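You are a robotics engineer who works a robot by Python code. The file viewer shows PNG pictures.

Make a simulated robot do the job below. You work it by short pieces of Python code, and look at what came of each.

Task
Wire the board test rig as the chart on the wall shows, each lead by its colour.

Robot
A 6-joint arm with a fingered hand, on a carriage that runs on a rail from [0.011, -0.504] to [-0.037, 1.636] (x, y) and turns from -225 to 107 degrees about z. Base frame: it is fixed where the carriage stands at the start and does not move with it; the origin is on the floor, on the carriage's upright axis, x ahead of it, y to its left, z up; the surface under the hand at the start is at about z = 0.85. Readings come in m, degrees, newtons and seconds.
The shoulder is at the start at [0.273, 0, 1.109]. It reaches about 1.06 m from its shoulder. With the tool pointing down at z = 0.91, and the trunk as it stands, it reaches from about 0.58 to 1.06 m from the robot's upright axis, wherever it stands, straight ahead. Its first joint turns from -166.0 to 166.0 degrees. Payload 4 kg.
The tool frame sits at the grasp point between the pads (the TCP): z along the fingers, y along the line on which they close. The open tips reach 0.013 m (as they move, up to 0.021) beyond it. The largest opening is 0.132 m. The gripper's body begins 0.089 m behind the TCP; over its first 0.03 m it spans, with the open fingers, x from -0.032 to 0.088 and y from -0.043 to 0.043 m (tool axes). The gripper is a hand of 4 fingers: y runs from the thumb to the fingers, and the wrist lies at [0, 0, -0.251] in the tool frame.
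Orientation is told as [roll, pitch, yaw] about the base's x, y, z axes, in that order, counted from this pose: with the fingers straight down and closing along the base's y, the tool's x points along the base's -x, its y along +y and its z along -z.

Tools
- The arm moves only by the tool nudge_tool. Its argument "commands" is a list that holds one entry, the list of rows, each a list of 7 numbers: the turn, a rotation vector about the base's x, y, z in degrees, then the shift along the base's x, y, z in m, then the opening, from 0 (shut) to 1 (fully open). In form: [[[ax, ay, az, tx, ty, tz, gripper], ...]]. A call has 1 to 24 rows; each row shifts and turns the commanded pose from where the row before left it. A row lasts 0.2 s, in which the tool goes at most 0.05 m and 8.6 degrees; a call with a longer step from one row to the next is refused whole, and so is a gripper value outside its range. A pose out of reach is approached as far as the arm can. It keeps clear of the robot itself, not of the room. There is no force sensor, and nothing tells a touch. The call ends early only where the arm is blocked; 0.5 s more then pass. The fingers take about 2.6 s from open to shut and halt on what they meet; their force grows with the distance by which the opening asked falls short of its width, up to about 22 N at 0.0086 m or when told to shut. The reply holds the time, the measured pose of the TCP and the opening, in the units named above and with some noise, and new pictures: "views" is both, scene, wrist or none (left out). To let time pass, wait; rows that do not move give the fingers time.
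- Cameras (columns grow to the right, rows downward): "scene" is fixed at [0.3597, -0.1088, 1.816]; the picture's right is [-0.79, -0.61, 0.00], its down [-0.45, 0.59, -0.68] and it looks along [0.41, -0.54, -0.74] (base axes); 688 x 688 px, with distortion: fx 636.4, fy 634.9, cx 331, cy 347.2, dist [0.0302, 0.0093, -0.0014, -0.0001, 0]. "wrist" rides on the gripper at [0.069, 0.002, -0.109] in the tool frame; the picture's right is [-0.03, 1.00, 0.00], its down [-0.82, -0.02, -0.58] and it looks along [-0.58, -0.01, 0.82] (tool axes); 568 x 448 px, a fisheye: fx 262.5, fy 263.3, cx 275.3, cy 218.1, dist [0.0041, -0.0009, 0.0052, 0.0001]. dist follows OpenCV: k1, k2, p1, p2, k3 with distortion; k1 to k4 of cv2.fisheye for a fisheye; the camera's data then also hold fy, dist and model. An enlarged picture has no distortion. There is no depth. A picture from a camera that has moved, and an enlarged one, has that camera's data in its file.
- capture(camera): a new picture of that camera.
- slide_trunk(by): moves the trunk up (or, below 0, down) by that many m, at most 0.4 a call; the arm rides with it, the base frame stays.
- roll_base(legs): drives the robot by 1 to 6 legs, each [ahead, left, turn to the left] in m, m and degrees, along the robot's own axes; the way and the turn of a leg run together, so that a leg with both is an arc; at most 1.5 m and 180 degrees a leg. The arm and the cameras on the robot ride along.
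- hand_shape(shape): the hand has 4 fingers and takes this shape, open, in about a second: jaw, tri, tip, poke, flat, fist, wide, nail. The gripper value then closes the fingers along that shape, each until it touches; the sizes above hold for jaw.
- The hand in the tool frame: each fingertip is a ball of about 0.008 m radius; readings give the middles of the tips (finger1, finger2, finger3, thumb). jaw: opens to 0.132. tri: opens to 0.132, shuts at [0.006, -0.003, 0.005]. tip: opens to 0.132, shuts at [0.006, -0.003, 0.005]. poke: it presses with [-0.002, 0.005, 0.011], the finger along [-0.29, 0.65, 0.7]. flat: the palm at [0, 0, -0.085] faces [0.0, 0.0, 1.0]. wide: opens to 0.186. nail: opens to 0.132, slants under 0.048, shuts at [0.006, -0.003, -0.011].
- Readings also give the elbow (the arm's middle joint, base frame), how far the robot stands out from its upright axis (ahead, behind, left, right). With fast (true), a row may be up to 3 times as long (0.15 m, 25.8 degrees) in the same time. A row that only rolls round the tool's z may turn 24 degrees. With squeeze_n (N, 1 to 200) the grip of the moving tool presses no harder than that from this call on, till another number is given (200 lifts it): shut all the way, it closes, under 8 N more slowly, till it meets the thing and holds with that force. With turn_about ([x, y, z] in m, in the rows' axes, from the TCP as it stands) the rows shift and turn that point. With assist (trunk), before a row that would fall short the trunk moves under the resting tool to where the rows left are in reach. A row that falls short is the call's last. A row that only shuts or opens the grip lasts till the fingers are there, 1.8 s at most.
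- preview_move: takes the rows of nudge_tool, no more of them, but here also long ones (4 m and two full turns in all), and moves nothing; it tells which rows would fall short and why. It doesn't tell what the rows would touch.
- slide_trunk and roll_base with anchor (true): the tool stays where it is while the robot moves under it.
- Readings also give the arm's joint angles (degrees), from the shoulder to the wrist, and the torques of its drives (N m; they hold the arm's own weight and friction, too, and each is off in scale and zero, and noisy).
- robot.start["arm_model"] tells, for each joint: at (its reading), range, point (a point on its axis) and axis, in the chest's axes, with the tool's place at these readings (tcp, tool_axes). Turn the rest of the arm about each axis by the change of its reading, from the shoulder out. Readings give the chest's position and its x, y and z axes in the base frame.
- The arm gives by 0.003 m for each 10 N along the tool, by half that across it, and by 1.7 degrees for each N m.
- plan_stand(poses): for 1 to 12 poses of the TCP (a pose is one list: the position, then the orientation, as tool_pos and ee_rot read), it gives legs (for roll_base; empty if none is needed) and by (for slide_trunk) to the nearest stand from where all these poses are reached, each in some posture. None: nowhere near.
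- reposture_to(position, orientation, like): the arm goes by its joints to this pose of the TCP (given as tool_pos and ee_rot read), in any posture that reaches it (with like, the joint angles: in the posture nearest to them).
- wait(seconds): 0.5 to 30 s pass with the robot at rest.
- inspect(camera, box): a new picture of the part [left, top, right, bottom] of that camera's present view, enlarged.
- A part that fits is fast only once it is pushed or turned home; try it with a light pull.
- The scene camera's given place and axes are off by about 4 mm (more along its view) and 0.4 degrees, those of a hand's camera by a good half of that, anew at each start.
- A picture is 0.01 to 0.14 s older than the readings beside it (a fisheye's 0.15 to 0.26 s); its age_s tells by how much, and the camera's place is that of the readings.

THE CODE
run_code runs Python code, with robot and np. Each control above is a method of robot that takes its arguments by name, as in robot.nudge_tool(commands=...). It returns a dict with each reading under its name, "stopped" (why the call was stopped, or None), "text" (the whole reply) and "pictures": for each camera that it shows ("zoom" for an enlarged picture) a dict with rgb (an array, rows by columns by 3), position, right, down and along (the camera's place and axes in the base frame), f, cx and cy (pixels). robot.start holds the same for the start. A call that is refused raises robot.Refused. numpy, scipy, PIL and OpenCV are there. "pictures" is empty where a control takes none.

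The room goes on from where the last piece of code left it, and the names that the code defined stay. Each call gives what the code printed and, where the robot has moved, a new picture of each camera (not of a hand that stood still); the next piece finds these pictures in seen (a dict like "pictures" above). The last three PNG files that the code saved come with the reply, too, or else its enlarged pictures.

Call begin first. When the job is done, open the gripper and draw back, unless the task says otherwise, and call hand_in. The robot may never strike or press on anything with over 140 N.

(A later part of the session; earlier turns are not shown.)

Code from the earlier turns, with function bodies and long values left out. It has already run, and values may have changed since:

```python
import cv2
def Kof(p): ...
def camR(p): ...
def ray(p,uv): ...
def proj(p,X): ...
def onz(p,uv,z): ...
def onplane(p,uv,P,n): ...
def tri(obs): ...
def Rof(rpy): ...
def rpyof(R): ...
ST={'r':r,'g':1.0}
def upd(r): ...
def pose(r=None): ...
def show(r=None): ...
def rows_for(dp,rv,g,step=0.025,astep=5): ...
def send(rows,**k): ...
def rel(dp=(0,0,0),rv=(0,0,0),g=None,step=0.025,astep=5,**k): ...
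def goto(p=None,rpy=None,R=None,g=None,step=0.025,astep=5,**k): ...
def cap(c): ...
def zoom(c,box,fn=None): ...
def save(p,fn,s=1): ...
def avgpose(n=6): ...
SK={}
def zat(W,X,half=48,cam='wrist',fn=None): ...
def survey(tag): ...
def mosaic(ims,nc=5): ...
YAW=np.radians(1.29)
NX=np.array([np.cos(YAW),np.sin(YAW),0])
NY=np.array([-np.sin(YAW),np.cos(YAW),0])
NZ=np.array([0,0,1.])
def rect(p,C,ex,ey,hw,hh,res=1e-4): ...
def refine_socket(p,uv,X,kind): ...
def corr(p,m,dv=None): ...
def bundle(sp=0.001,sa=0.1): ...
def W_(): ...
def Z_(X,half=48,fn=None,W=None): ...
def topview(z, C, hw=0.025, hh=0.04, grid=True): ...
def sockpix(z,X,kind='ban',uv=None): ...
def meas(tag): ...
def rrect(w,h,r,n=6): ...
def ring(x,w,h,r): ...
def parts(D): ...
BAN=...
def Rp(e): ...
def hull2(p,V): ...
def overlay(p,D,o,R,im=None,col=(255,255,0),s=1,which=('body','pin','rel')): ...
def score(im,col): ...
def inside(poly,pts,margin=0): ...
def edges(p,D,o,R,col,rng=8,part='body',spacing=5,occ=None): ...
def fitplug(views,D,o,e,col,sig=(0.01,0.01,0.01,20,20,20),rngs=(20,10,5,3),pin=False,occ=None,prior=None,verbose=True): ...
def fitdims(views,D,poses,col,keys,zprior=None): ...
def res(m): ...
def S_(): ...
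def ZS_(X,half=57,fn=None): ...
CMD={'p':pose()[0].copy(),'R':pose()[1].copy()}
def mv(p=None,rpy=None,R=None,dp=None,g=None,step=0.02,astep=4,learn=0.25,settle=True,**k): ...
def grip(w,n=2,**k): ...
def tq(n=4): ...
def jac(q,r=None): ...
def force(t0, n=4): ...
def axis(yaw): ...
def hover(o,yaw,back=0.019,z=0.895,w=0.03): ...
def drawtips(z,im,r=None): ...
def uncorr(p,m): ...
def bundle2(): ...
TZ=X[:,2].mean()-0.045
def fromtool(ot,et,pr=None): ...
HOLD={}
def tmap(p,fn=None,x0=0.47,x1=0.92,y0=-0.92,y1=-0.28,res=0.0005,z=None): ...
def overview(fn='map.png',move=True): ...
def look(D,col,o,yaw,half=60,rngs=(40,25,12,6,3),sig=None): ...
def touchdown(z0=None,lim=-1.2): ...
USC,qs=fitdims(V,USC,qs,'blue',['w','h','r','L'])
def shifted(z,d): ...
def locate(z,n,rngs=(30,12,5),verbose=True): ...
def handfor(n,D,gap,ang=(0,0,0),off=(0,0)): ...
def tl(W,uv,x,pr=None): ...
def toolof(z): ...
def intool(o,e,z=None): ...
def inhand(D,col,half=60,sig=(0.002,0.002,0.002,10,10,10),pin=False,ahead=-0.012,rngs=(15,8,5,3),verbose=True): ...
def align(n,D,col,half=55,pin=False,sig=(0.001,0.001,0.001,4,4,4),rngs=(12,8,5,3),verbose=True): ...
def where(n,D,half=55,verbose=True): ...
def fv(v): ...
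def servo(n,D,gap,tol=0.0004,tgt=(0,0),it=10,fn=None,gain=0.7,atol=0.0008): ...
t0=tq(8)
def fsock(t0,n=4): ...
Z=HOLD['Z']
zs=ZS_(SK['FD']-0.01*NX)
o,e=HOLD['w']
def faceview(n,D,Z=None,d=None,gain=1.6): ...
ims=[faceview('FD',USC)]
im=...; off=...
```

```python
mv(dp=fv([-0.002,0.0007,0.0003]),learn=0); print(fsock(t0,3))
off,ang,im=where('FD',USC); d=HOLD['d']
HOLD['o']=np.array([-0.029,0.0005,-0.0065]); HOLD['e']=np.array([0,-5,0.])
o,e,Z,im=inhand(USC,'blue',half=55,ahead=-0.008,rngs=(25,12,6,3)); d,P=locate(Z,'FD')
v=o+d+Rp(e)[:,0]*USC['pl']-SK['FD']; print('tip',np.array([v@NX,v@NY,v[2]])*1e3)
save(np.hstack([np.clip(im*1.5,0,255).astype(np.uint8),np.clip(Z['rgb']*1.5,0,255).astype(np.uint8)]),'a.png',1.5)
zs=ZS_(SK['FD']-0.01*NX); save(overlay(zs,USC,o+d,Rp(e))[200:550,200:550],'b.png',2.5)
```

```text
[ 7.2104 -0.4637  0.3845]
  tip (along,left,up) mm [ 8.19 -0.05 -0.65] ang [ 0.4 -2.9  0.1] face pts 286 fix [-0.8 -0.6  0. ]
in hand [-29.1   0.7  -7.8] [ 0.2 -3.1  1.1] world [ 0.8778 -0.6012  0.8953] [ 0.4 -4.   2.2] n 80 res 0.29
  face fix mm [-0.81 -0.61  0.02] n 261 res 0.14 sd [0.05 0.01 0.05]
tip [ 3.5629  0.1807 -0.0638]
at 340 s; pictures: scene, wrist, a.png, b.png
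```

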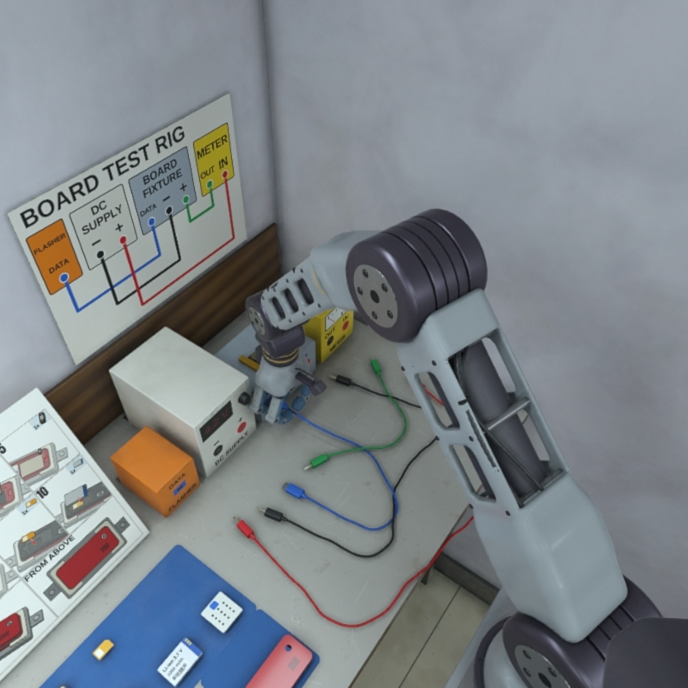

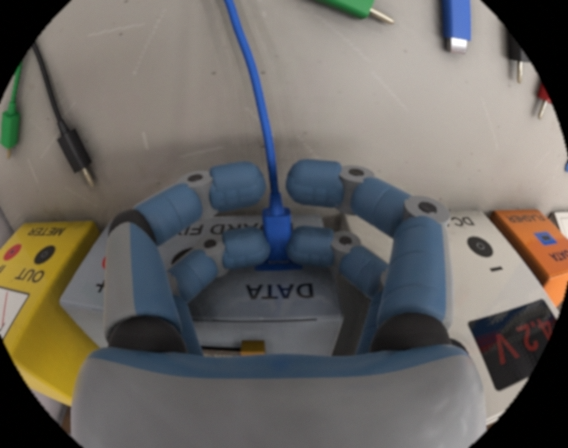

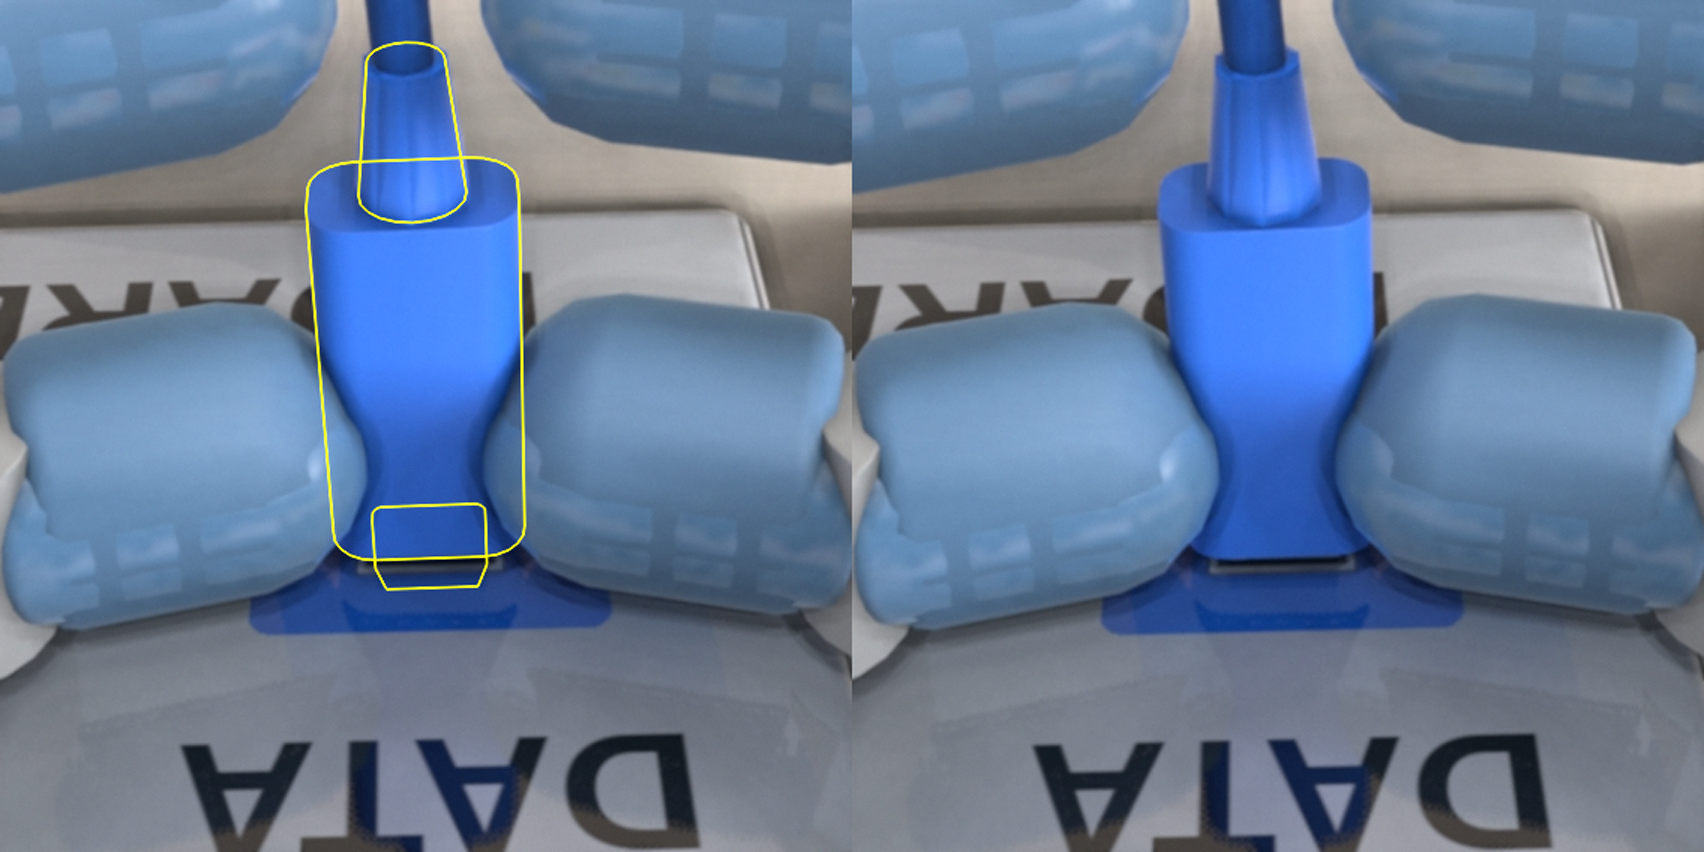

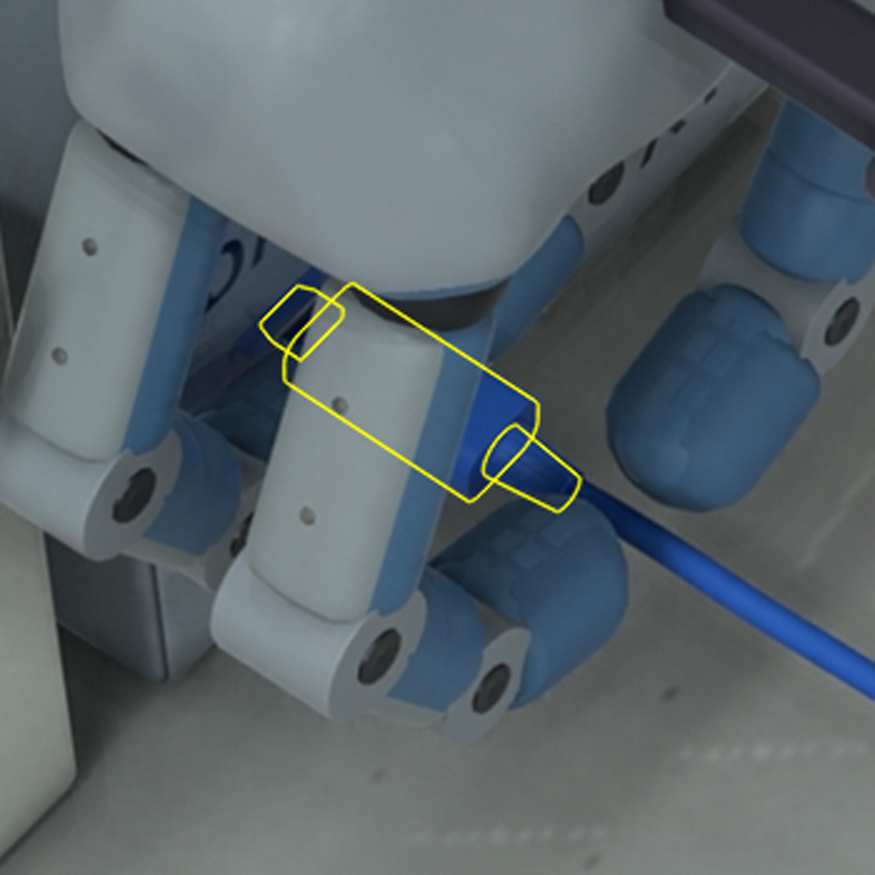

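```python
def actual(n,D,col,pin=False,rngs=(12,6,4,3),sig=(0.002,0.001,0.001,4,4,4),ahead=-0.006):
    o,e,Z,im=inhand(D,col,half=55,ahead=ahead,rngs=rngs,sig=sig,pin=pin,verbose=False); d,P=locate(Z,n,verbose=False)
    v=o+d+Rp(e)[:,0]*D['pl']-SK[n]; off=np.array([v@NX,v@NY,v[2]]); ang=e-[0,0,np.degrees(YAW)]
    HOLD['Z']=Z;HOLD['d']=d;HOLD['w']=(o+d,e)
    print('  tip',(off*1e3).round(2),'ang',ang.round(1),'in hand',(HOLD['o']*1e3).round(1),HOLD['e'].round(1),'n',HOLD['n'],len(P))
    return off,ang,im
ims=[]
for i in range(7):
    mv(dp=fv([-0.001,0,0]),learn=0); F=fsock(t0,3); print('F',F.round(1),end=''); off,ang,im=actual('FD',USC,'blue'); ims.append(faceview('FD',USC))
    if F[0]<0.3: break
save(mosaic(ims[-6:],3),'a.png')
```

```text
F [ 5.2 -0.6 -0.1]  tip [ 3.55  0.15 -0.02] ang [ 0.4 -4.2  0.9] in hand [-29.1   0.7  -8. ] [ 0.3 -3.2  1. ] n 79 285
F [ 2.  -0.8  1.5]  tip [ 3.51  0.12 -0.22] ang [ 0.1 -1.7  0.7] in hand [-29.4   0.6  -7.4] [ 0.1 -0.9  0.8] n 79 278
F [ 0.4 -0.4  1. ]  tip [ 3.59  0.11 -0.29] ang [ 0.1 -1.9  0.6] in hand [-29.5   0.6  -7.4] [ 0.1 -1.   0.7] n 79 278
F [-2.4 -0.1  0.7]  tip [ 3.38  0.17 -0.14] ang [ 0.3 -2.   0.4] in hand [-30.    0.5  -7.4] [ 0.2 -1.1  0.6] n 79 269
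at 347 s; pictures: scene, wrist, a.png
```

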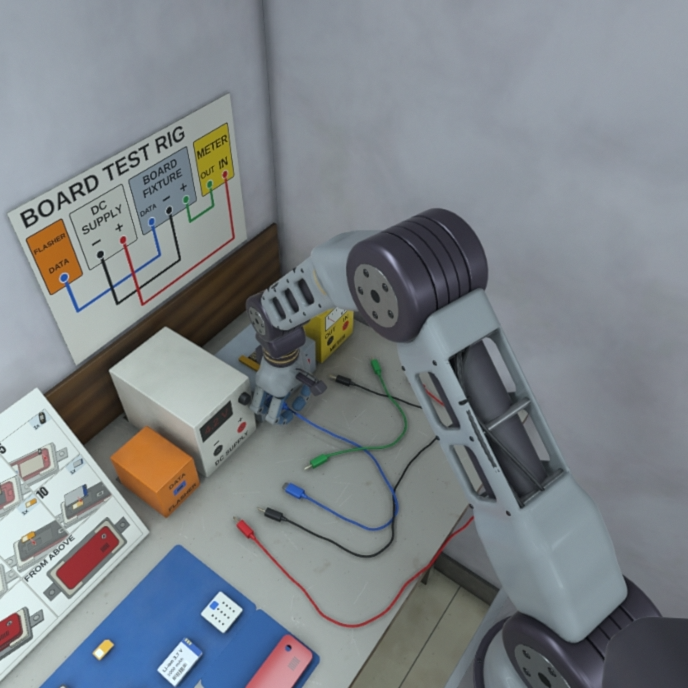

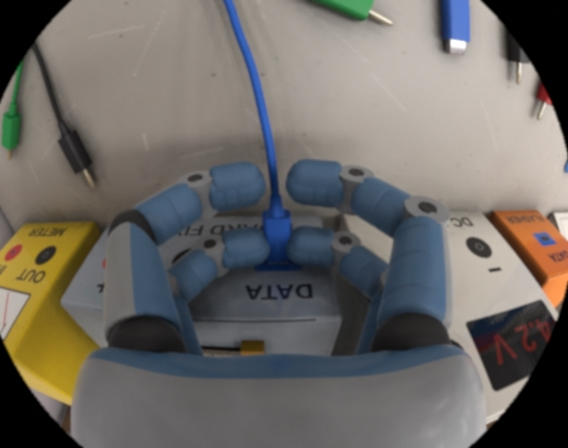

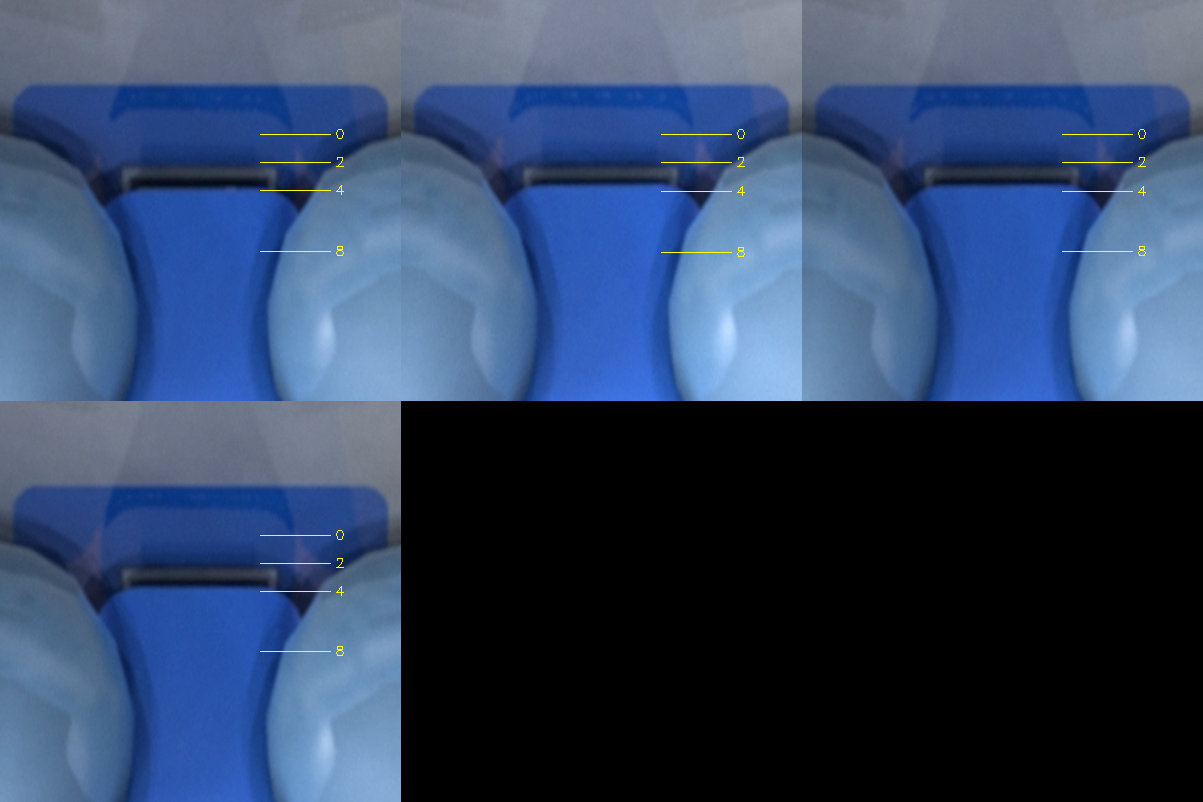

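```python
mv(dp=fv([0.001,0,-0.0003]),learn=0); print(fsock(t0,3))
r=grip(0.021); print(r['fingertips'])
off,ang,im1=actual('FD',USC,'blue',rngs=(25,12,6,3),sig=(0.002,0.002,0.002,6,8,6))
def seat(n,D,col,tgt,it=6,tol=0.0006,pin=False):
    # put the hand so that the plug (standing in its socket) has place tgt in the tool frame
    for i in range(it):
        ow,ew=HOLD['w']; R=CMD['R']; err=HOLD['o']-np.array(tgt)
        if abs(err[1])<tol and abs(err[2])<tol and abs(err[0])<0.0015: break
        dp=R@err*(1 if np.linalg.norm(err)>0.002 else 0.7); mv(dp=dp,step=0.004,learn=0); HOLD['o']=HOLD['o']-dp@R
        off,ang,im=actual(n,D,col,rngs=(25,12,6,3),pin=pin,sig=(0.002,0.002,0.002,4,4,4))
    return overlay(HOLD['Z'],D,HOLD['w'][0]-HOLD['d'],Rp(HOLD['w'][1]))
im2=seat('FD',USC,'blue',[-0.039,0.0003,-0.0115])
save(np.hstack([im1,im2]),'a.png',1.5)
```

```text
[-0.2913 -0.1349  0.4271]
[[0.0182, 0.0179, -0.0115], [-0.018, 0.018, -0.0112], [-0.0176, -0.0181, -0.011], [0.0186, -0.0177, -0.011]]
  tip [ 3.26  0.15 -0.21] ang [ 0.3 -0.5  0.4] in hand [-30.    0.5  -7.5] [0.2 0.4 0.5] n 121 321
  tip [ 3.45  0.12 -0.34] ang [-0.  -0.5  0.4] in hand [-39.8  -0.2 -11.5] [0.  0.5 0.6] n 109 359
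at 352 s; pictures: scene, wrist, a.png
```

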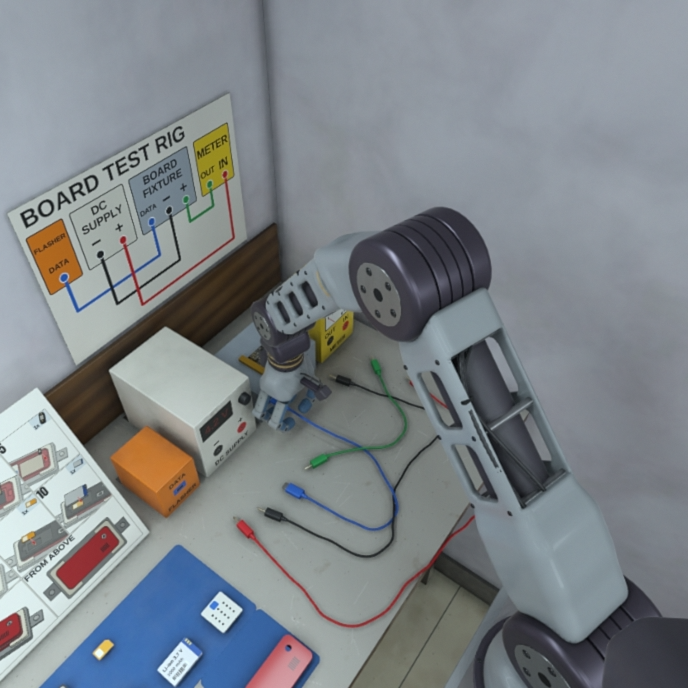

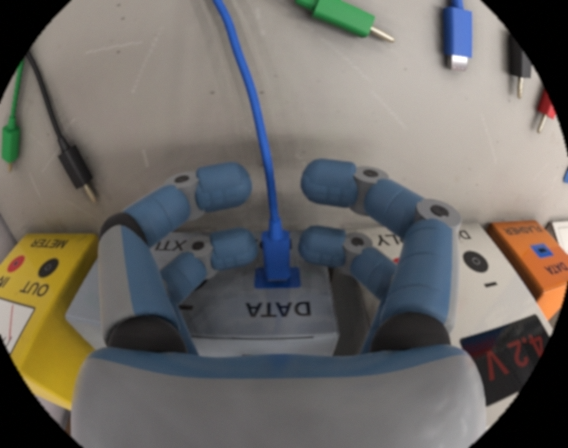

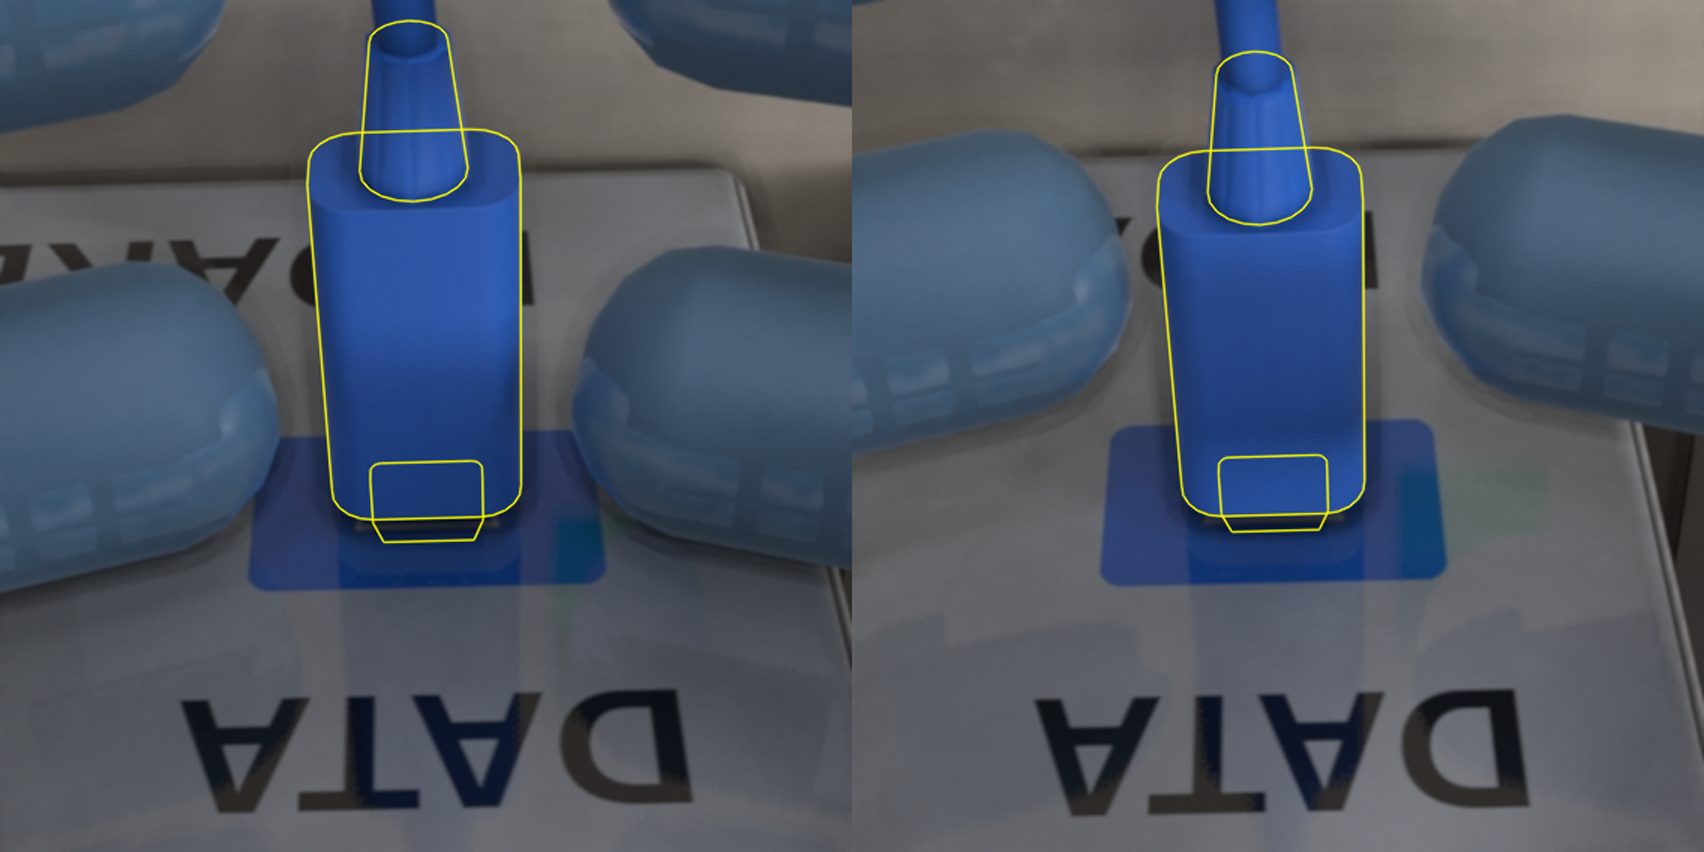

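```python
t0=tq(6); r=grip(0.0035,3); print(r['fingertips'],fsock(t0,3))
def pushhome(n,D,col,t0,fmax=16,step=0.0015,nmax=12,pin=False,fix=True):
    ims=[]; hist=[]
    for i in range(nmax):
        F=fsock(t0,3) if i==0 else F
        c=np.array([step,0,0])
        if fix: c[1:]=-np.clip(F[1:]*0.0003,-0.0006,0.0006)*(abs(F[1:])>1.2)
        mv(dp=fv(c),learn=0,quiet=True); F=fsock(t0,3); print('F',F.round(1),end=''); off,ang,im=actual(n,D,col,pin=pin); ims.append(faceview(n,D)); hist.append((F[0],off[0]))
        if F[0]>fmax or -HOLD['o'][0]<0.029: break
    return ims,im
_mv=mv
def mv(*a,quiet=False,**k):
    if not quiet: return _mv(*a,**k)
    import io,contextlib
    b=io.StringIO()
    with contextlib.redirect_stdout(b): r=_mv(*a,**k)
    if 'STOPPED' in b.getvalue(): print(b.getvalue())
    return r
ims,im=pushhome('FD',USC,'blue',t0,fmax=15,nmax=9)
save(mosaic(ims[-6:],3),'a.png'); save(im,'b.png')
```

```text
[[0.0173, 0.0094, -0.011], [-0.0185, 0.0126, -0.0094], [-0.0181, -0.0137, -0.0091], [0.0195, -0.0101, -0.011]] [0.5756 0.5141 0.3925]
F [3.2 0.2 0.4]  tip [ 2.92  0.13 -0.01] ang [-0.  -3.4 -1.2] in hand [-39.1   0.3 -12.2] [-0.  -2.5 -0.9] n 84 319
F [5.3 0.8 0.8]  tip [ 2.98  0.14 -0.13] ang [-0.3 -2.  -1.7] in hand [-38.9   0.1 -12. ] [-0.4 -1.1 -1.4] n 83 310
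F [9.5 0.3 0.9]  tip [ 3.25  0.14 -0.13] ang [-0.3 -4.1 -1.1] in hand [-38.7   0.3 -12.9] [-0.5 -3.4 -0.8] n 85 318
F [10.4 -0.3  0.9]  tip [ 3.3   0.15 -0.16] ang [-0.4 -2.9 -0.5] in hand [-38.5   0.5 -12.6] [-0.5 -2.2 -0.3] n 84 314
F [ 8.6 -0.7  0.8]  tip [ 5.54 -0.03  0.1 ] ang [-0.3 -3.9 -0.2] in hand [-38.6   0.6 -12.8] [-0.4 -3.3 -0. ] n 69 303
F [9.8 0.4 0.4]  tip [ 6.8  -0.07  0.65] ang [ 0.  -5.4 -0.5] in hand [-38.7   0.4 -13.1] [-0.1 -4.7 -0.4] n 69 298
F [13.   1.4  0.2]  tip [ 6.84 -0.07  0.75] ang [-0.1 -5.9 -0.6] in hand [-38.4   0.3 -13.3] [-0.3 -5.1 -0.4] n 68 294
F [19.3  0.9 -0.2]  tip [ 6.91 -0.03  0.74] ang [-0.1 -6.2 -0.3] in hand [-37.8   0.5 -13.5] [-0.4 -5.6 -0. ] n 70 292
at 378 s; pictures: scene, wrist, a.png, b.png
```

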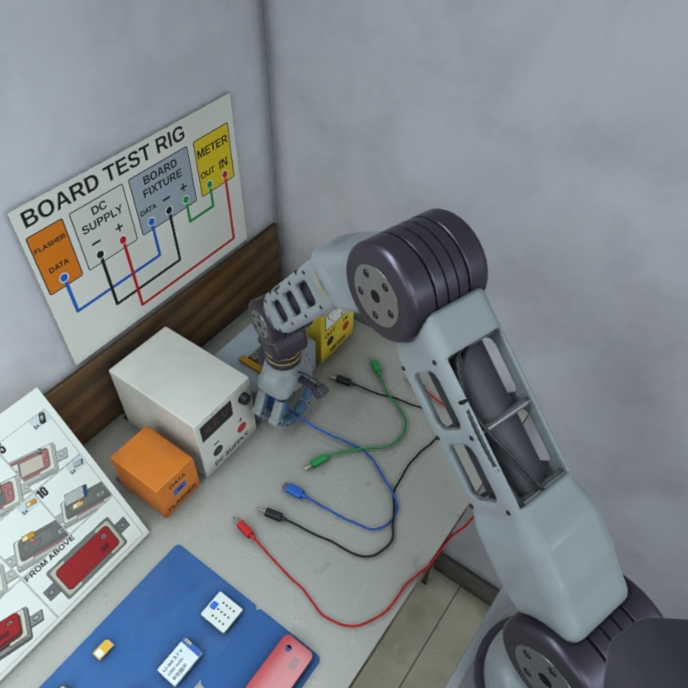

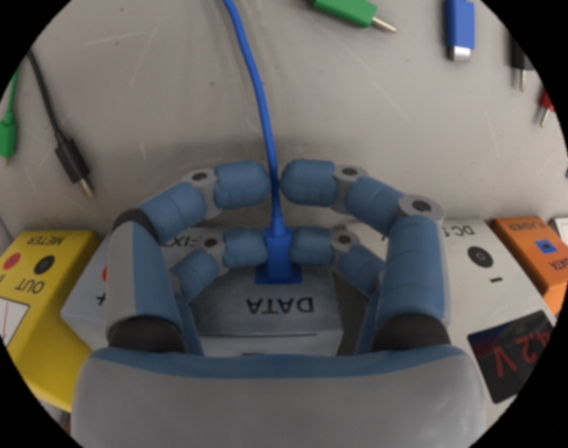

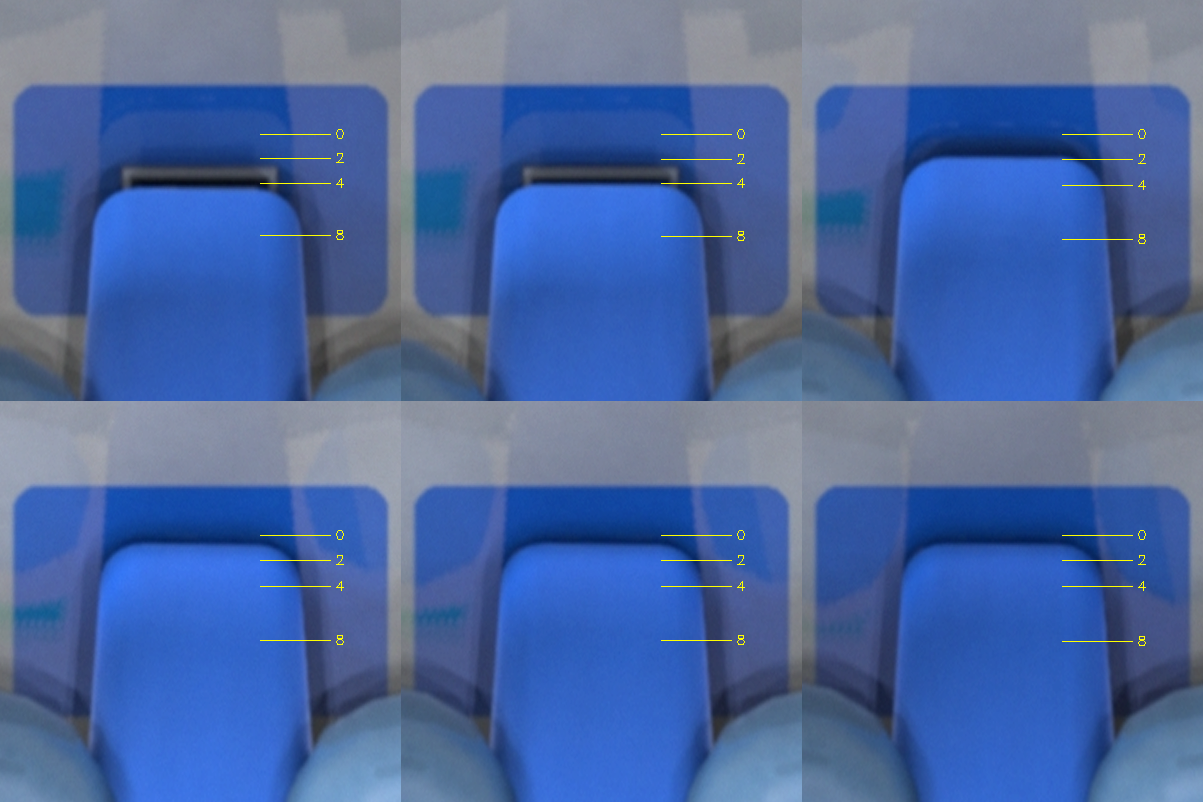

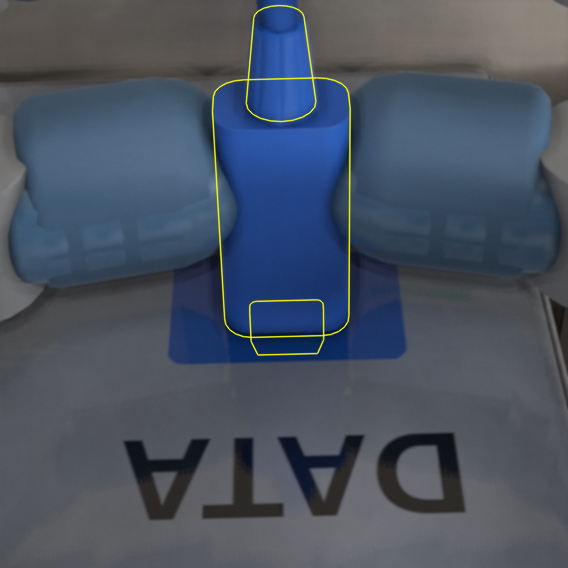

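```python
def easeoff(n,D,col,t0,pull=-3,pin=False,nmax=14):
    F=fsock(t0,3)
    for i in range(nmax):
        if F[0]<pull: break
        st=0.002 if F[0]>6 else 0.0009
        c=np.array([-st,0,0]); c[1:]=-np.clip(F[1:]*0.0003,-0.0006,0.0006)*(abs(F[1:])>1.2)
        mv(dp=fv(c),learn=0,quiet=True); F=fsock(t0,3); print('F',F.round(1),end='')
    print(); off,ang,im=actual(n,D,col,pin=pin); f1=faceview(n,D)
    mv(dp=fv([min(0.002,-F[0]*0.0004),0,0]),learn=0,quiet=True); print('rest',fsock(t0,3).round(1))
    return f1
f1=easeoff('FD',USC,'blue',t0)
grip(0.022); off,ang,im=actual('FD',USC,'blue',rngs=(20,10,5,3)); f2=faceview('FD',USC)
mv(dp=fv([-0.012,0,0.0]),learn=0,step=0.006); mv(dp=[0,0,0.04],step=0.012); mv([0.79,-0.66,0.96],[0,0,0])
save(np.hstack([f1,f2]),'a.png'); save(ZS_(SK['FD']-0.01*NX)['rgb'],'b.png')
```

```text
F [15.4 -0.6 -0.5]F [11.2 -0.7  0.7]F [4.6 0.  1.1]F [ 3.5 -0.2 -0.1]F [ 2.  -1.7 -0.1]F [ 0.7 -0.9  1.4]F [-1.8  1.8  0.7]F [-5.8 -0.1  0.6]
  tip [ 7.09 -0.01  1.59] ang [-0.1 -5.3 -0.4] in hand [-40.1   0.5 -12.9] [-0.2 -4.4 -0.3] n 67 300
rest [-0.5  0.3  0. ]
  tip [ 9.68 -0.01  1.57] ang [-0.3 -3.9 -0.2] in hand [-42.3   0.5 -13.9] [-0.4 -3.   0. ] n 123 294
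at 402 s; pictures: scene, wrist, a.png, b.png
```

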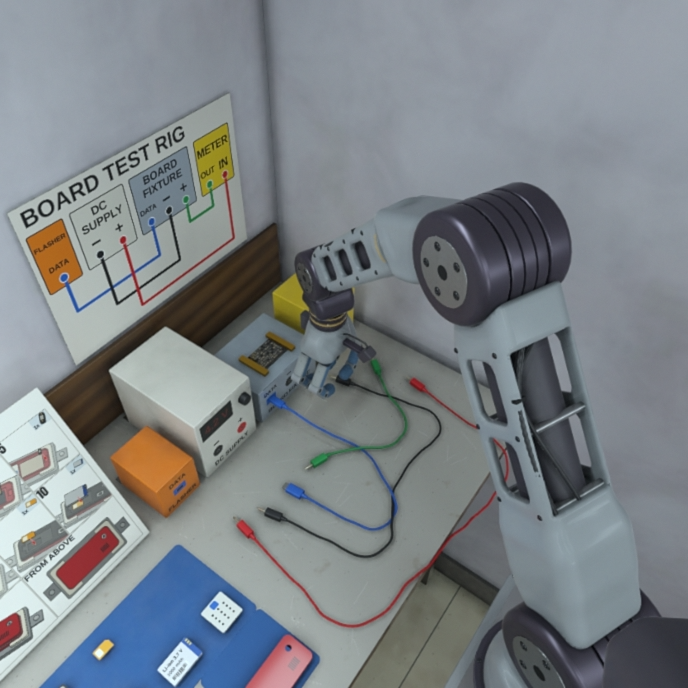

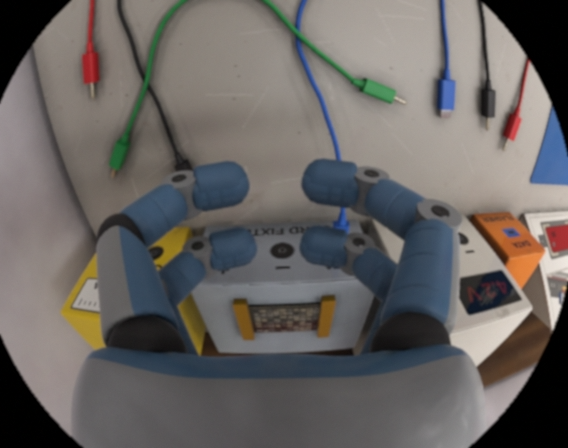

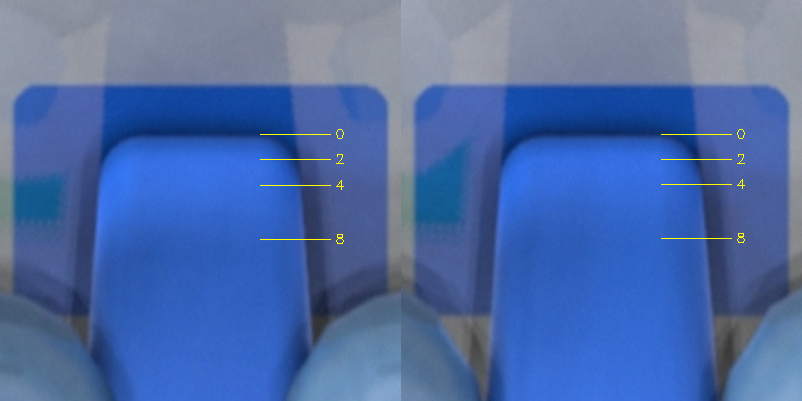

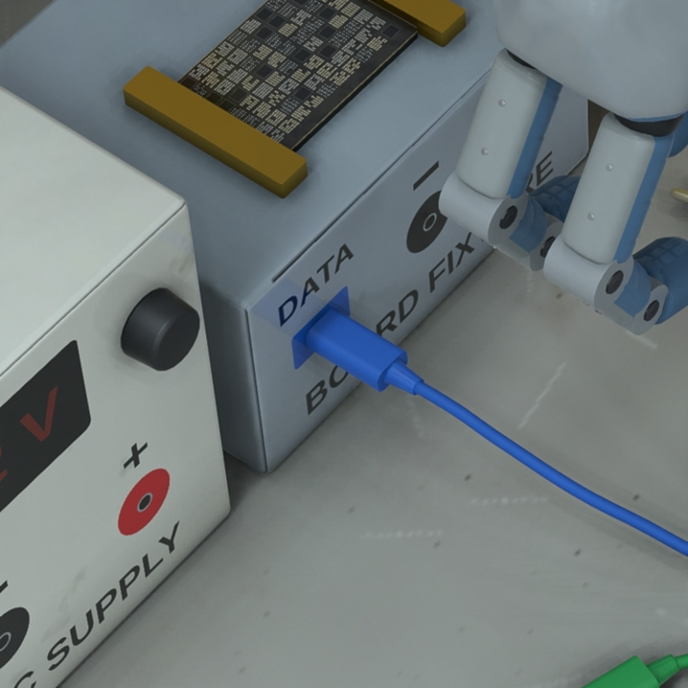

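```python
overview(); upd(robot.hand_shape(shape='jaw')); r=grip(0.03,3); print(r['fingertips'])
```

```text
[[0.0191, 0.0222, 0.005], [-0.0185, 0.0228, 0.0051], [-0.0183, -0.0226, 0.0048], [0.0186, -0.023, 0.0047]]
at 408 s; pictures: scene, wrist, map.png
```

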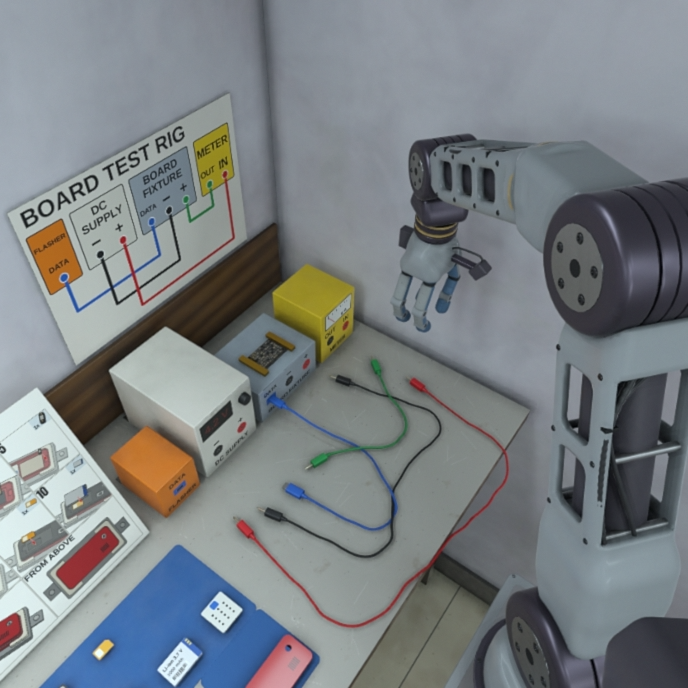

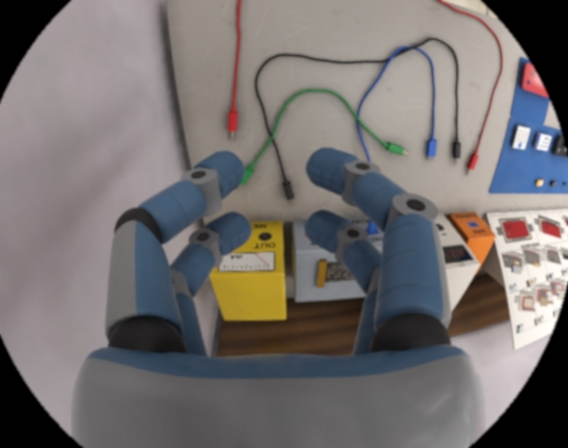

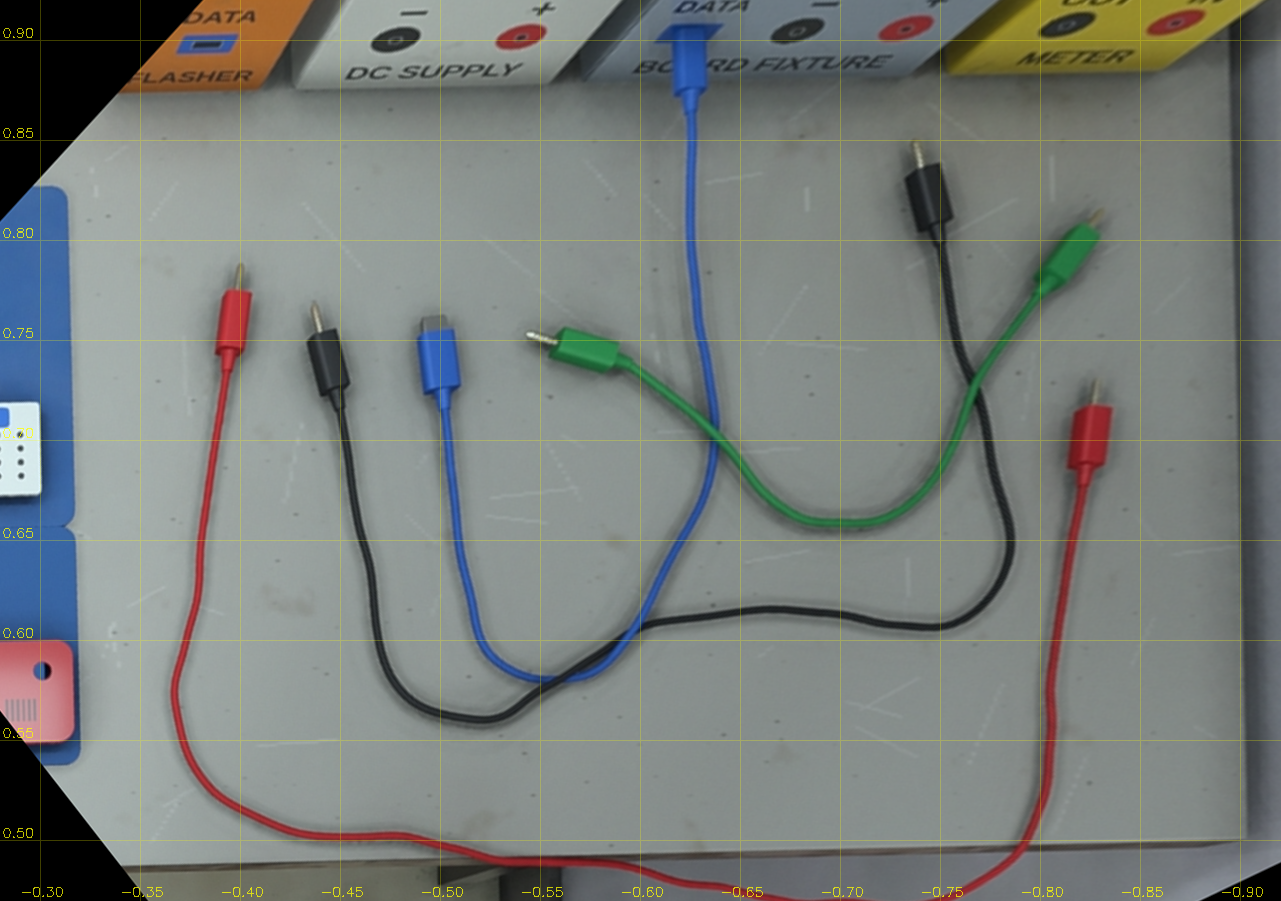

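```python
mv([0.79,-0.745,0.96],[0,0,11],step=0.03)
hover([0.835,-0.739,0],11,back=0.020,z=0.888,w=0.028); show()
o,e,Z,im=look(BAN,'black',[0.835,-0.739],11); save(np.hstack([im,Z['rgb']]),'a.png')
```

```text
t 412.4 p [0.7993, -0.7461, 0.8895] rpy [-0.2, 0.3, 10.9] w 0.0274 q [30.9, 42.6, 0.0, 95.5, -0.4, 41.9, -130.8]
fit [ 0.834  -0.7387  0.8575] [-1.2 -0.1 14.3] n 64 med|r| 0.28 mean 0.02 sd [0.34 0.09 0.44 0.91 0.97 0.27]
at 412 s; pictures: scene, wrist, a.png
```

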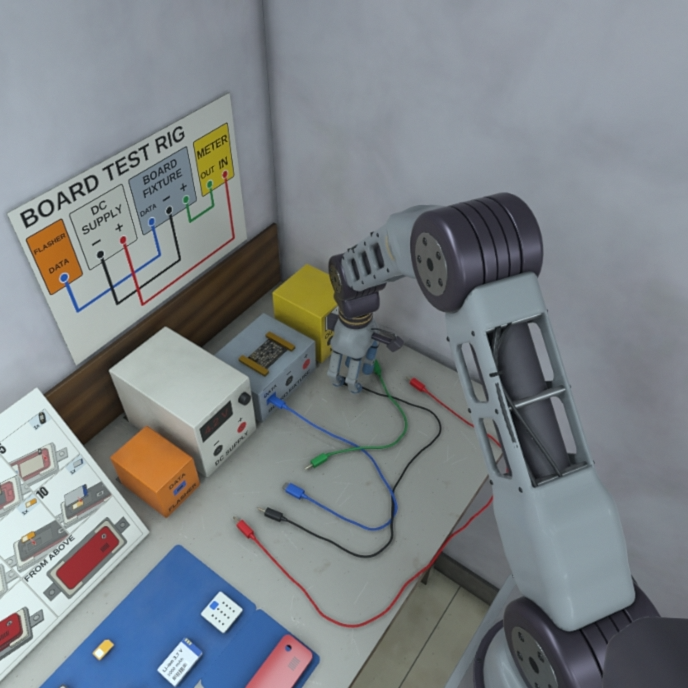

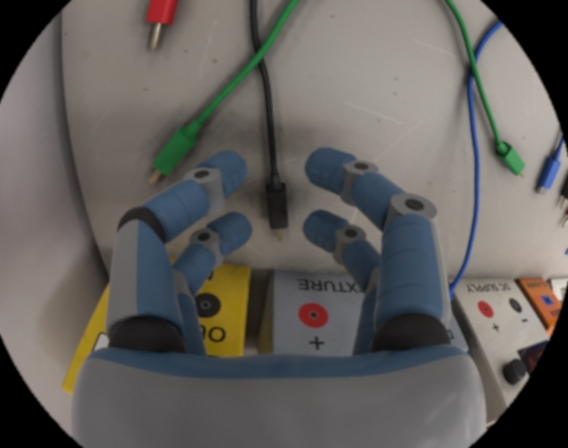

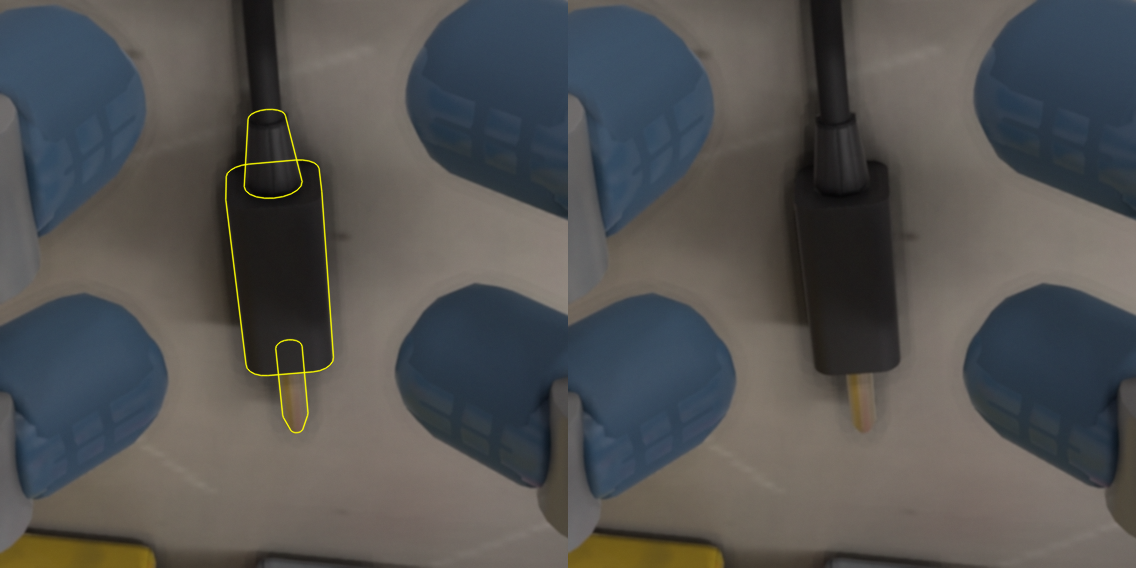

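```python
def pick(D,col,o,e,back=0.020,wopen=0.028,wgrip=0.0047,zoff=0.0,lim=-2.0,yaw=None,lift=0.012):
    yaw=e[2] if yaw is None else yaw
    p=np.array(o)-back*axis(e[2])-0.018*axis(yaw); p[2]=TZ+0.021+zoff; mv(p,[0,0,yaw],step=0.01,g=wopen/0.132)
    o,e,Z,im0=look(D,col,o,e[2],rngs=(25,12,6,3)); ot,et=intool(o,e,Z)
    R=toolof(Z)[1]; d=R@(intool(o-back*axis(e[2]),e,Z)[0]-np.array([-0.018,0.0003,0])); d[2]=0; mv(dp=d,learn=0)
    t0=touchdown(TZ+0.0165+zoff,lim=lim)
    o,e,Z,im0=look(D,col,o,e[2],rngs=(20,10,5,3)); HOLD['o'],HOLD['e']=intool(o,e,Z); print(HOLD['o'],HOLD['e'])
    r=grip(wgrip,3); print(r['grip_width'],r['fingertips'])
    o,e,Z,im1=inhand(D,col,rngs=(25,12,6,3))
    mv(dp=[0,0,lift],step=0.004,learn=0)
    o,e,Z,im2=inhand(D,col,pin=D is BAN)
    save(np.clip(np.hstack([im0,im1,im2])*1.4,0,255).astype(np.uint8),'a.png')
pick(BAN,'black',o,e)
```

```text
fit [ 0.8339 -0.7394  0.8568] [ 0.3 -0.1 15. ] n 47 med|r| 0.31 mean 0.16 sd [0.56 0.17 0.6  1.79 0.99 0.34]
touch at 0.8643 [0.7979, -0.7468, 0.8644] [ 0.2 -0.5 -2.5]
fit [ 0.8335 -0.7379  0.8568] [ 1.2 -0.1 14.5] n 59 med|r| 0.25 mean 0.20 sd [0.54 0.16 0.55 1.49 0.99 0.23]
[-0.038  -0.      0.0069] [ 1.0091 -0.223   0.1967]
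0.0066 [[0.0181, 0.0071, 0.0035], [-0.0182, 0.0119, 0.0052], [-0.0175, -0.0121, 0.0045], [0.0186, -0.0072, 0.0035]]
in hand [-39.2   0.4   7.2] [-1.  -1.6 -0.7] world [ 0.8362 -0.738   0.8556] [-1.  -1.7 13.5] n 44 res 0.23
in hand [-39.1   0.6   8.5] [-0.1 -2.3 -0.3] world [ 0.8357 -0.7378  0.8676] [-0.2 -2.3 14. ] n 90 res 0.22
at 427 s; pictures: scene, wrist, a.png
```

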